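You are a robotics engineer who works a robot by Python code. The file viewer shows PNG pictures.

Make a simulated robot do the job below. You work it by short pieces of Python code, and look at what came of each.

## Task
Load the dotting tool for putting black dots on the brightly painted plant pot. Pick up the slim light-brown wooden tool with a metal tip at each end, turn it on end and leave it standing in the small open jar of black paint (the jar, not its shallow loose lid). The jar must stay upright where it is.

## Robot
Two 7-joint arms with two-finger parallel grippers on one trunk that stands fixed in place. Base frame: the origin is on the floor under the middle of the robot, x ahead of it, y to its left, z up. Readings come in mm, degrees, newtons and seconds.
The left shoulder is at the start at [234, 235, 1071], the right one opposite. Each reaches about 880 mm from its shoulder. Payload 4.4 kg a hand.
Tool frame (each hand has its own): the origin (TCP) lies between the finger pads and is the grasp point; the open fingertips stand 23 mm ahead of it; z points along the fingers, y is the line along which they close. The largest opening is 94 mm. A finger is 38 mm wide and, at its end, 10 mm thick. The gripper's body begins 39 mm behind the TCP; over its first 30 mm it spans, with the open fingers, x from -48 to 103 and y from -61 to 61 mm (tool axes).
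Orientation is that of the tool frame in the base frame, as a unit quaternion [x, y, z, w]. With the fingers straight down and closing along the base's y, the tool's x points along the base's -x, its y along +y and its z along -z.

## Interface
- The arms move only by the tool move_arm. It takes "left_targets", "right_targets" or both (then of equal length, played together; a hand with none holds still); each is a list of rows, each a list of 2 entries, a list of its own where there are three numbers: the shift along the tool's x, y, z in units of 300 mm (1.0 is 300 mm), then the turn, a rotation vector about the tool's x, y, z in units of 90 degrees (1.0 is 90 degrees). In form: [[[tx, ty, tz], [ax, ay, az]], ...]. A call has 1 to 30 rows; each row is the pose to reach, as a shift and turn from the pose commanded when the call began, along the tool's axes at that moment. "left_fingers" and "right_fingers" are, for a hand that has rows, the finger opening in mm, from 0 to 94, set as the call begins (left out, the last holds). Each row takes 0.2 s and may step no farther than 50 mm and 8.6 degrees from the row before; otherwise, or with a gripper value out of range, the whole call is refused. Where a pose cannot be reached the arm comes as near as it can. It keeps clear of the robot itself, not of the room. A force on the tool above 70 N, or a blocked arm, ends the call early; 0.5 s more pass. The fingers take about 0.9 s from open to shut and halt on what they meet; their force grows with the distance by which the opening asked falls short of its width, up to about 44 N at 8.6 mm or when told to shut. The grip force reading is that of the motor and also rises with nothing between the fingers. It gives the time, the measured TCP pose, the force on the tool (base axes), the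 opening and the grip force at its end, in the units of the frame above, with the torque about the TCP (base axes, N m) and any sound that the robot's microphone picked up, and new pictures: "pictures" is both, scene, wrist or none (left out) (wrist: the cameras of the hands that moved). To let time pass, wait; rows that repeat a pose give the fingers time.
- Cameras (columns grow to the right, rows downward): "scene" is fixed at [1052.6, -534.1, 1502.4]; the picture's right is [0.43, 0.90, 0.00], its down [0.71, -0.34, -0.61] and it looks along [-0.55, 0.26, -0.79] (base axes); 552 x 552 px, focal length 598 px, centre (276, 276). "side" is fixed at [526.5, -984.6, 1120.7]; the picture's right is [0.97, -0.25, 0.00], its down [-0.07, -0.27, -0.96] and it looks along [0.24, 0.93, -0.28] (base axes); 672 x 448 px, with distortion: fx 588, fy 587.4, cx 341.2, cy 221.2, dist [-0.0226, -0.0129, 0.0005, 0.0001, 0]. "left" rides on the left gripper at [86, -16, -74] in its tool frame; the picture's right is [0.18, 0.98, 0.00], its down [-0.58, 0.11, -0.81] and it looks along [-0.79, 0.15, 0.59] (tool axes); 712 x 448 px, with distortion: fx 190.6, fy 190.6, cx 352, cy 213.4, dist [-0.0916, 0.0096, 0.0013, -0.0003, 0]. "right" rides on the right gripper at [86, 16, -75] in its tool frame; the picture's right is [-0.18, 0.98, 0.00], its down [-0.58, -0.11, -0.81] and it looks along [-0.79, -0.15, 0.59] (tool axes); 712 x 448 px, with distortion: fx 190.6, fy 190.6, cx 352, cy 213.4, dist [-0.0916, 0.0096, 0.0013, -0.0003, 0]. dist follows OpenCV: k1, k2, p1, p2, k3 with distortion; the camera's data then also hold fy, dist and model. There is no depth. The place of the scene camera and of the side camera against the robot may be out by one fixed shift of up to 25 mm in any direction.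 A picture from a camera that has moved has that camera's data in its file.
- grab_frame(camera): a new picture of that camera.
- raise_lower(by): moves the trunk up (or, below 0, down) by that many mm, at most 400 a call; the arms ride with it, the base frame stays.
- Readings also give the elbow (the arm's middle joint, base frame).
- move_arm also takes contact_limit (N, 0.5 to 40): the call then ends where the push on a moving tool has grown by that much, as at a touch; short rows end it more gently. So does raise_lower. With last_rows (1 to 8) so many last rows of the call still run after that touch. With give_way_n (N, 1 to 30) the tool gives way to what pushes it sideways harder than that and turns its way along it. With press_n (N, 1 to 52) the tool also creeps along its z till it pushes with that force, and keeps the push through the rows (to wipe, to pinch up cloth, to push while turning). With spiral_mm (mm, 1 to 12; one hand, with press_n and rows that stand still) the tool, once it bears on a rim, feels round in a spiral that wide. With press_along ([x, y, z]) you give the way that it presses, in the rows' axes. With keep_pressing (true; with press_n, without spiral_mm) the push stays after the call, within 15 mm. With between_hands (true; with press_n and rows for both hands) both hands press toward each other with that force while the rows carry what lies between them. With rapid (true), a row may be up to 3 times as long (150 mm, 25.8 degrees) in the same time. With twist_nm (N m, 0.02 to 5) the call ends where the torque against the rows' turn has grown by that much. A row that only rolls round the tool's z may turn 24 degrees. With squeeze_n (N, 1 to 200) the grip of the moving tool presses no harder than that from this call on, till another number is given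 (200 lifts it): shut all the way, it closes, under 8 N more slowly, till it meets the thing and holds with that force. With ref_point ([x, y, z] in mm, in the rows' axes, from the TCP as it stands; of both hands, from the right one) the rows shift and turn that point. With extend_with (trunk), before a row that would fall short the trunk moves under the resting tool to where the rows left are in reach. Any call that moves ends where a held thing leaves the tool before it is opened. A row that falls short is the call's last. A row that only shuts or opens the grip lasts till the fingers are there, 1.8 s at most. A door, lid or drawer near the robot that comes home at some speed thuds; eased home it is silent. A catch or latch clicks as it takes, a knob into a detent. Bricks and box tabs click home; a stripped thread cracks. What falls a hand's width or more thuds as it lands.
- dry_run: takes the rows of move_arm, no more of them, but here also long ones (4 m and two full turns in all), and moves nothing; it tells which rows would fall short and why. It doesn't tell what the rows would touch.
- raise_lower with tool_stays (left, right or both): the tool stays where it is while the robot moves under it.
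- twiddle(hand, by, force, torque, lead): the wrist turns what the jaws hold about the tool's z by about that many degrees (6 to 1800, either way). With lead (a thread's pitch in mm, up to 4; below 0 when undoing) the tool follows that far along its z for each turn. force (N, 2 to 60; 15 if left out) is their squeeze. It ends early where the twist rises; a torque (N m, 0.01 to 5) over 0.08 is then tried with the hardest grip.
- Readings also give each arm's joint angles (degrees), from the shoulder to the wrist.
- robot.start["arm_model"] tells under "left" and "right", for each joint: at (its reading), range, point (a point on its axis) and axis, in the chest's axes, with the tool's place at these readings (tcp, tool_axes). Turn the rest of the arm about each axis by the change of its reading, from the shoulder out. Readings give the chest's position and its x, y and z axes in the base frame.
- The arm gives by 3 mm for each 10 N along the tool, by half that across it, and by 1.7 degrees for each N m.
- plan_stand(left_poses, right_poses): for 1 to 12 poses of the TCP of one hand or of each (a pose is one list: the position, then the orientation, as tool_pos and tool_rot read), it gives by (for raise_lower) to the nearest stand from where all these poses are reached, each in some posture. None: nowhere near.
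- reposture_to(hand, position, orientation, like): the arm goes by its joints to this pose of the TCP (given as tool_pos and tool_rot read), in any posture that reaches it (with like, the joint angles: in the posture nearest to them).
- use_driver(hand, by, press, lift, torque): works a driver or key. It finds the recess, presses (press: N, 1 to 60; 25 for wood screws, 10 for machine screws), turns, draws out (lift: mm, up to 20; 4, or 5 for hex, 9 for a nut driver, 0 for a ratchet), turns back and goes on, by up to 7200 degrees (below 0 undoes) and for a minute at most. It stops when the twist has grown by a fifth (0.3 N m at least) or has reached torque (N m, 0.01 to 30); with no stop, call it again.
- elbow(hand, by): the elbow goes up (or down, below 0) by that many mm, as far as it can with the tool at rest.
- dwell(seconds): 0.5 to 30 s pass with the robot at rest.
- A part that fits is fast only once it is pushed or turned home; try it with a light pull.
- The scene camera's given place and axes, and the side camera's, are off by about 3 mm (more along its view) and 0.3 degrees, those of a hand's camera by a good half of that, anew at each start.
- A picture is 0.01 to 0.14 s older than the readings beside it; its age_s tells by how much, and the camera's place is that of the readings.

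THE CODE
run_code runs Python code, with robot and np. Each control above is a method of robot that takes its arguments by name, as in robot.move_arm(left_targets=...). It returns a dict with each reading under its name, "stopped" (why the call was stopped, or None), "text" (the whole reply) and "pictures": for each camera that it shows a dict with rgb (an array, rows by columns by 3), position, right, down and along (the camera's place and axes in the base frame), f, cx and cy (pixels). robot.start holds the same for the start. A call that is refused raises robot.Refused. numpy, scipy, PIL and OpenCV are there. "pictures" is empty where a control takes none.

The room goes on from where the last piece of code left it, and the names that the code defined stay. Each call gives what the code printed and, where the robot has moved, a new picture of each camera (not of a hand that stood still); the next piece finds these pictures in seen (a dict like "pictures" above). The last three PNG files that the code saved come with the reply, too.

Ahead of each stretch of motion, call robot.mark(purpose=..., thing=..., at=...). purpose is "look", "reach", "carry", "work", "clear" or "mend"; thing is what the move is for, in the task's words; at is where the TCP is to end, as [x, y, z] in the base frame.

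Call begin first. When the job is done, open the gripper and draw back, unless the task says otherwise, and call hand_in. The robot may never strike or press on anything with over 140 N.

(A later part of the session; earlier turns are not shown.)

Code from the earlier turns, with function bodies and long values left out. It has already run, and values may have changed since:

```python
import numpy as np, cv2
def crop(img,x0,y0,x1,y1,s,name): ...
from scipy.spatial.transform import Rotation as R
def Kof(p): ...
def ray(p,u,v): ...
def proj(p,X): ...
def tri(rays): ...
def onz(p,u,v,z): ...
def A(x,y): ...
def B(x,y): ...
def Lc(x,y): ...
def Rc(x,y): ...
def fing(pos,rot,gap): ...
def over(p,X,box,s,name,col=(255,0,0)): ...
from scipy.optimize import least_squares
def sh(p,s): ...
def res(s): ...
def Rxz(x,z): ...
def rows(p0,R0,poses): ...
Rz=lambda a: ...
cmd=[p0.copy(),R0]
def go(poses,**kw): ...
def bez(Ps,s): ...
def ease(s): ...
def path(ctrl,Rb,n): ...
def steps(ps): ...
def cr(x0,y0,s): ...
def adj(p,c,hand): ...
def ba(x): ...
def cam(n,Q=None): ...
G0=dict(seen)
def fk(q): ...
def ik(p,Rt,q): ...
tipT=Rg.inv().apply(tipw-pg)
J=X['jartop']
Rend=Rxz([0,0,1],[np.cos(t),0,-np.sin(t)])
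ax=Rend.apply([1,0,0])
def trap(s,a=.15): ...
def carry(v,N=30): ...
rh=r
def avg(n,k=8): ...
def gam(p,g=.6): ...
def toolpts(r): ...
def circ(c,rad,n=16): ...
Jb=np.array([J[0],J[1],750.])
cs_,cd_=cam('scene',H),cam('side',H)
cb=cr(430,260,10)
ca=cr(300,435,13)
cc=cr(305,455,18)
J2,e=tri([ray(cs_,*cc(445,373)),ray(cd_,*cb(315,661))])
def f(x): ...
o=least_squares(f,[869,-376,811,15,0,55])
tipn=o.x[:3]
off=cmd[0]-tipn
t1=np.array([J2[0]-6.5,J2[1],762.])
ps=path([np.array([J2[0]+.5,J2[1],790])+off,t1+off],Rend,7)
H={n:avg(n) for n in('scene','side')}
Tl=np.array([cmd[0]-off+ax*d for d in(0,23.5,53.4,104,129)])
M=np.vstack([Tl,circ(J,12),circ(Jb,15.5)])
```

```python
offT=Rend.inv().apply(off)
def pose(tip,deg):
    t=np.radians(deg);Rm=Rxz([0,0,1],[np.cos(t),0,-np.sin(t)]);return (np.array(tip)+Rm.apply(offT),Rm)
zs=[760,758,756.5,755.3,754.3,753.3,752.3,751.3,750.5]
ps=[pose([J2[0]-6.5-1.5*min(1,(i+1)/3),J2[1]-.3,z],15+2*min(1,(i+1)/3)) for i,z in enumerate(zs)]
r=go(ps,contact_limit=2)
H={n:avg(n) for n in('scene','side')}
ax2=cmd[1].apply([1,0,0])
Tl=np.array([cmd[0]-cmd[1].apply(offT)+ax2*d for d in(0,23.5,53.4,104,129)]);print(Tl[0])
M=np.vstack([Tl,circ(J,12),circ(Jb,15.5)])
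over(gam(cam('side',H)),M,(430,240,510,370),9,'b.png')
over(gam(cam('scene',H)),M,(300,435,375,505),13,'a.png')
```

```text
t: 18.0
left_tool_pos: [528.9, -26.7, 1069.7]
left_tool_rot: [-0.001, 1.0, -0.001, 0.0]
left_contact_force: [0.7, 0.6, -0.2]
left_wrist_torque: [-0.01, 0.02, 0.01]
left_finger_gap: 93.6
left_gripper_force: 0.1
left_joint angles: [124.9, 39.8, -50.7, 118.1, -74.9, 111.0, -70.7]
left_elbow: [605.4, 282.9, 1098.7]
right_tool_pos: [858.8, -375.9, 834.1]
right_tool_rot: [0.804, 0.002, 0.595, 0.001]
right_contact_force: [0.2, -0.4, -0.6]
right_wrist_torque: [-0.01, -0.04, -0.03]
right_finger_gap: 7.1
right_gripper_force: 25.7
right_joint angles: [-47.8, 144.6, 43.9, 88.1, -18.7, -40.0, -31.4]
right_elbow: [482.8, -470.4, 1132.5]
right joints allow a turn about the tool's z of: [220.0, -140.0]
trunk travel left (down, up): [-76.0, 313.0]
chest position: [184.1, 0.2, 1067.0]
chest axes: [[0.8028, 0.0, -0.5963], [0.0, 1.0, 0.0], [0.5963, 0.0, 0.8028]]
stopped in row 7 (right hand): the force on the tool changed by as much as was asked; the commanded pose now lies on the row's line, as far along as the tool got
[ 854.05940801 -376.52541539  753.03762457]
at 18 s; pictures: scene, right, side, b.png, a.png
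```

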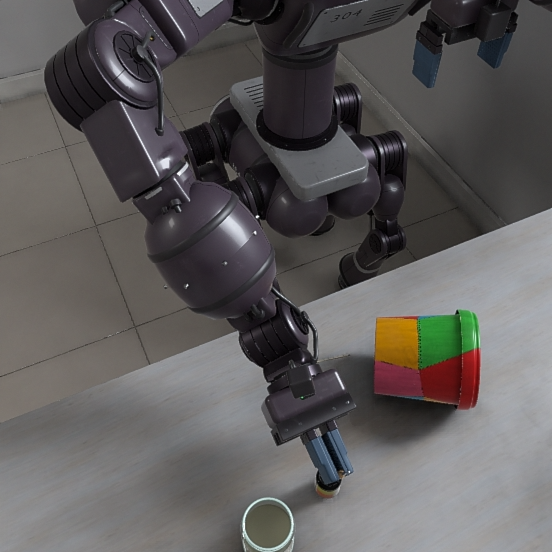

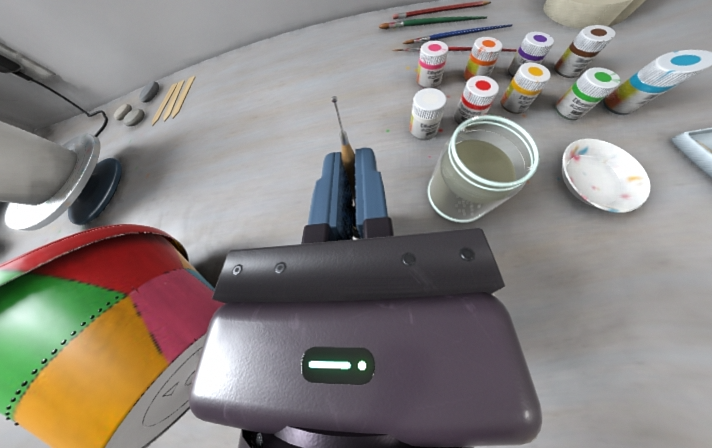

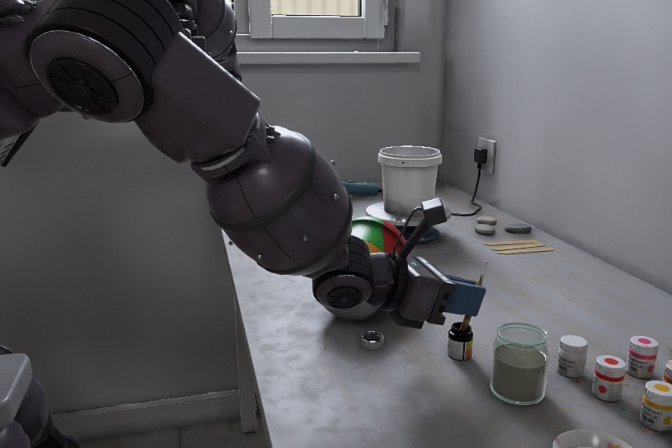

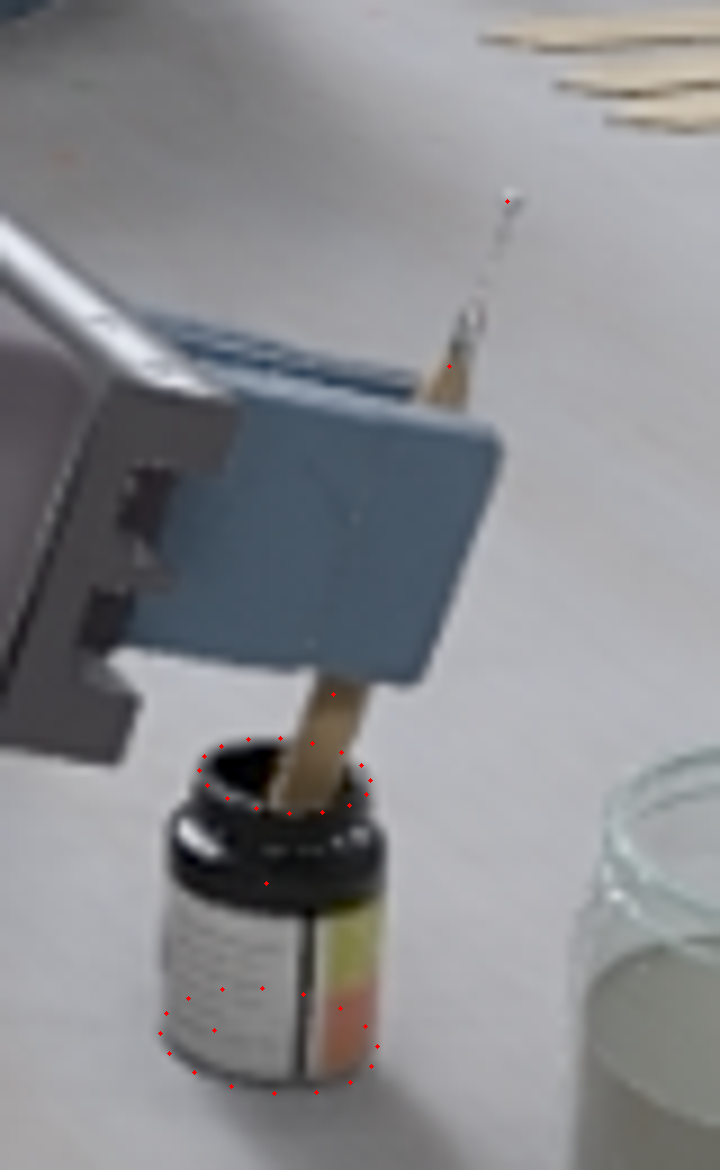

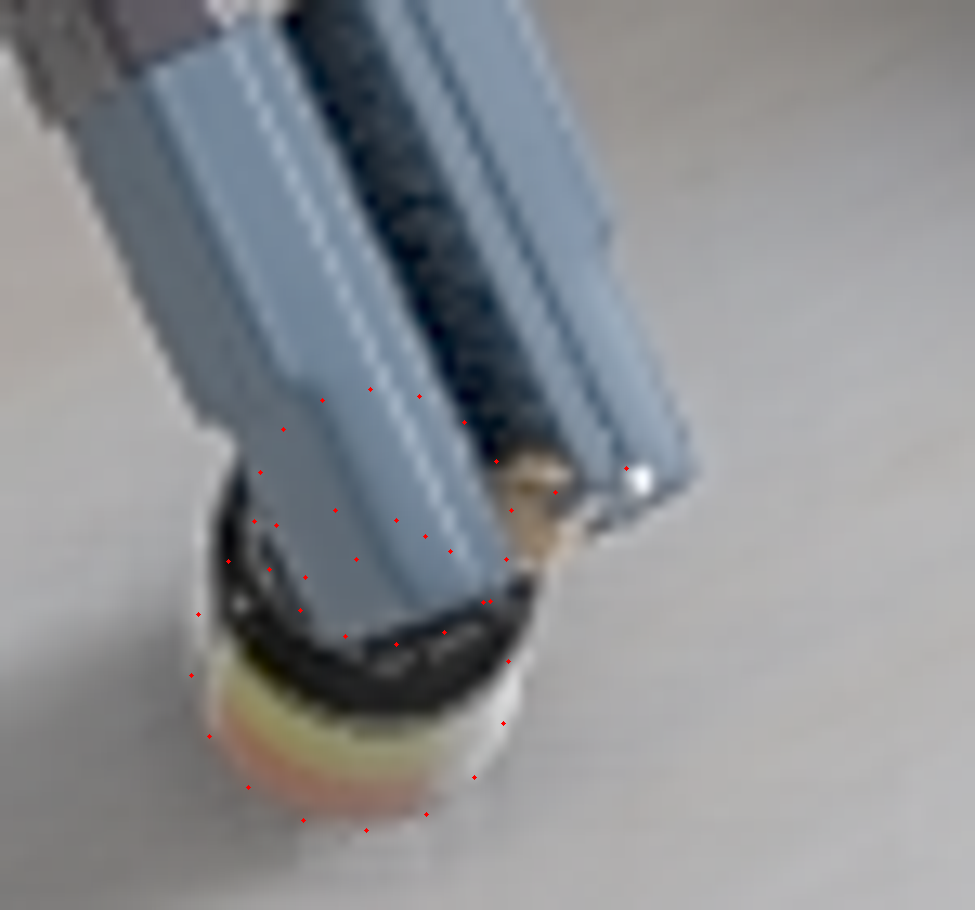

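```python
zt=cmd[1].apply([0,0,1]);back=cmd[0]-zt*110+[0,0,60]
robot.mark(purpose='clear',thing='slim wooden dotting tool standing in the jar',at=[float(x) for x in back])
r=go([tuple(cmd)],right_fingers=36)
ps=path([cmd[0]-zt*60,back],cmd[1],8)
d=robot.dry_run(right_targets=rows(*cmd,ps))['text'];print(d)
if r['right_finger_gap']>28 and 'every row' in d: r=go(ps)
H={n:avg(n) for n in('scene','side')}
M=np.vstack([circ(J,12),circ(Jb,15.5)])
over(gam(cam('side',H)),M,(430,240,530,370),8,'b.png')
over(gam(cam('scene',H)),M,(300,445,375,515),13,'a.png')
```

```text
t: 19.0
left_tool_pos: [528.9, -26.7, 1069.9]
left_tool_rot: [-0.001, 1.0, -0.001, 0.0]
left_contact_force: [-0.4, 0.2, 0.4]
left_mean force: [0.15, -0.04, 0.11]
left_wrist_torque: [0.01, 0.0, 0.0]
left_finger_gap: 93.6
left_gripper_force: 0.1
left_joint angles: [124.9, 39.8, -50.7, 118.1, -74.9, 111.0, -70.7]
left_elbow: [604.9, 283.0, 1099.0]
right_tool_pos: [858.8, -375.9, 834.1]
right_tool_rot: [0.804, 0.002, 0.595, 0.001]
right_contact_force: [0.7, -0.6, -0.3]
right_mean force: [0.03, 0.18, 0.07]
right_wrist_torque: [0.01, 0.01, 0.01]
right_finger_gap: 36.0
right_gripper_force: 0.0
right_joint angles: [-47.8, 144.6, 43.9, 88.1, -18.7, -40.0, -31.4]
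right_elbow: [486.2, -471.1, 1130.2]
right joints allow a turn about the tool's z of: [220.0, -140.0]
trunk travel left (down, up): [-76.0, 313.0]
chest position: [184.1, 0.2, 1067.0]
chest axes: [[0.8028, 0.0, -0.5963], [0.0, 1.0, 0.0], [0.5963, 0.0, 0.8028]]
every row is in reach
t: 21.0
left_tool_pos: [529.0, -26.6, 1069.7]
left_tool_rot: [-0.001, 1.0, -0.001, 0.0]
left_contact_force: [-0.2, 0.4, -0.4]
left_wrist_torque: [0.01, -0.02, 0.03]
left_finger_gap: 93.6
left_gripper_force: 0.0
left_joint angles: [124.9, 39.8, -50.7, 118.1, -74.9, 111.0, -70.7]
left_elbow: [602.7, 285.6, 1102.3]
right_tool_pos: [755.1, -374.6, 927.6]
right_tool_rot: [0.804, 0.002, 0.594, 0.001]
right_contact_force: [-0.2, -0.3, -0.7]
right_wrist_torque: [0.05, 0.01, -0.02]
right_finger_gap: 36.0
right_gripper_force: 0.1
right_joint angles: [-25.5, 124.6, 36.2, 116.3, -7.3, -44.2, -54.2]
right_elbow: [382.7, -549.7, 1177.0]
right joints allow a turn about the tool's z of: [240.0, -150.0]
trunk travel left (down, up): [-76.0, 313.0]
chest position: [184.1, 0.3, 1067.0]
chest axes: [[0.8027, -0.0001, -0.5963], [0.0, 1.0, -0.0001], [0.5963, 0.0001, 0.8027]]
at 21 s; pictures: scene, right, side, b.png, a.png
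```

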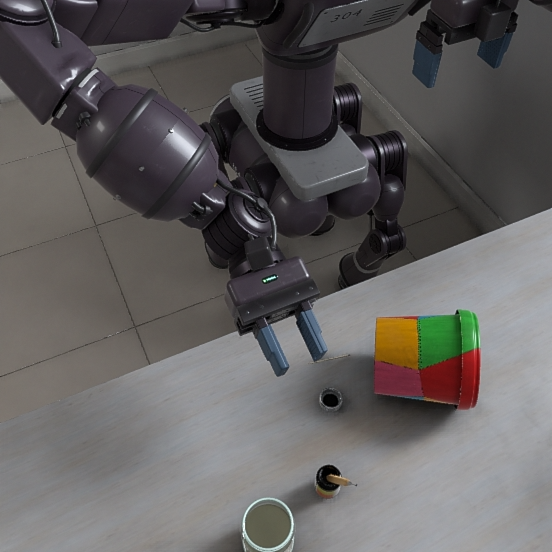

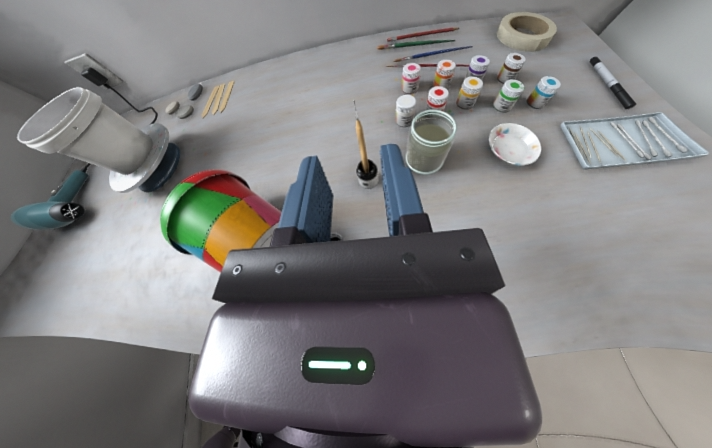

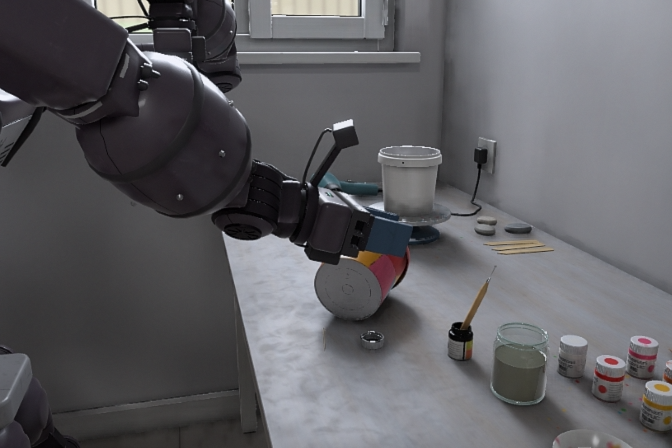

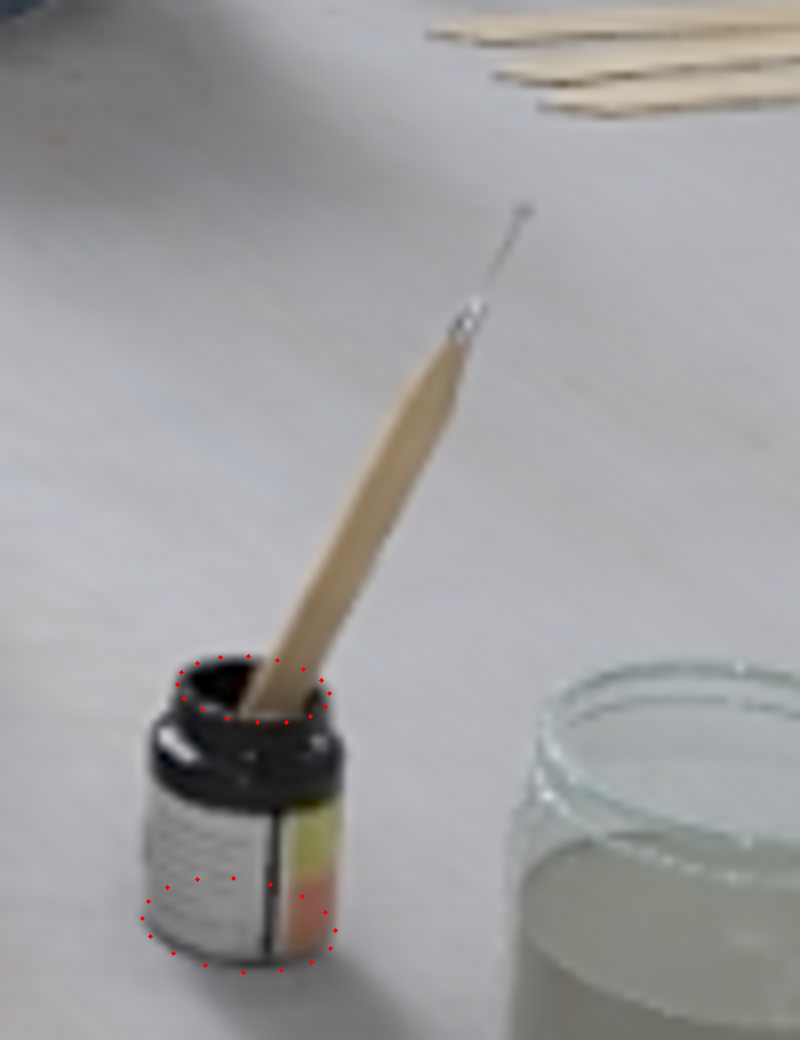

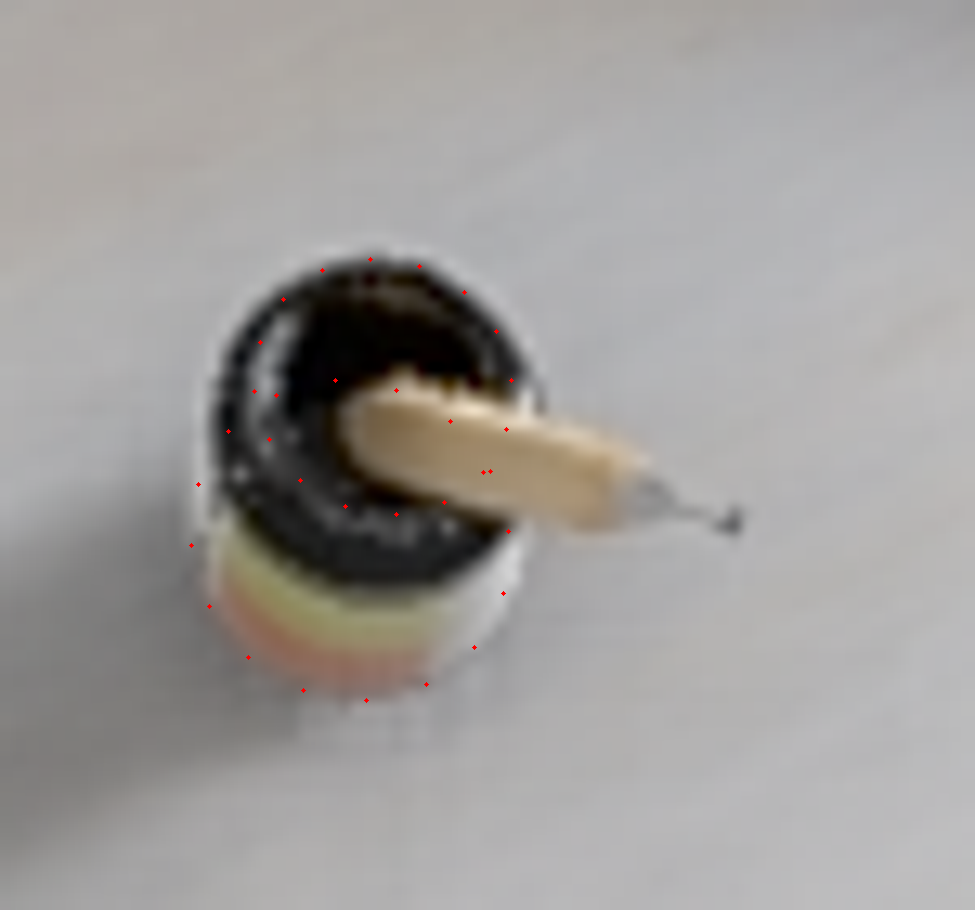

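```python
cs_,cd_=cam('scene',H),cam('side',H);ca=cr(300,445,13);cb=cr(430,240,8)
top,e1=tri([ray(cs_,*ca(731,522)),ray(cd_,*cb(525,210))])
w,e2=tri([ray(cs_,*ca(635,497)),ray(cd_,*cb(458,342))])
a=top-(J2+[4.5,0,0]);a/=np.linalg.norm(a)
print(top,e1,w,e2,'lean',np.degrees(np.arccos(a[2])),'lower tip',top-a*129)
```

```text
[ 906.63802331 -373.59449549  868.85863051] [0.1, 0.1] [ 896.09802924 -374.27307082  847.73528702] [0.1, 0.1] lean 26.61044237935424 lower tip [ 848.95559131 -376.9841925   753.52326302]
at 21 s; pictures: none, as the robot has not moved
```

Request:
hand_in()

```text
Handed in.
```

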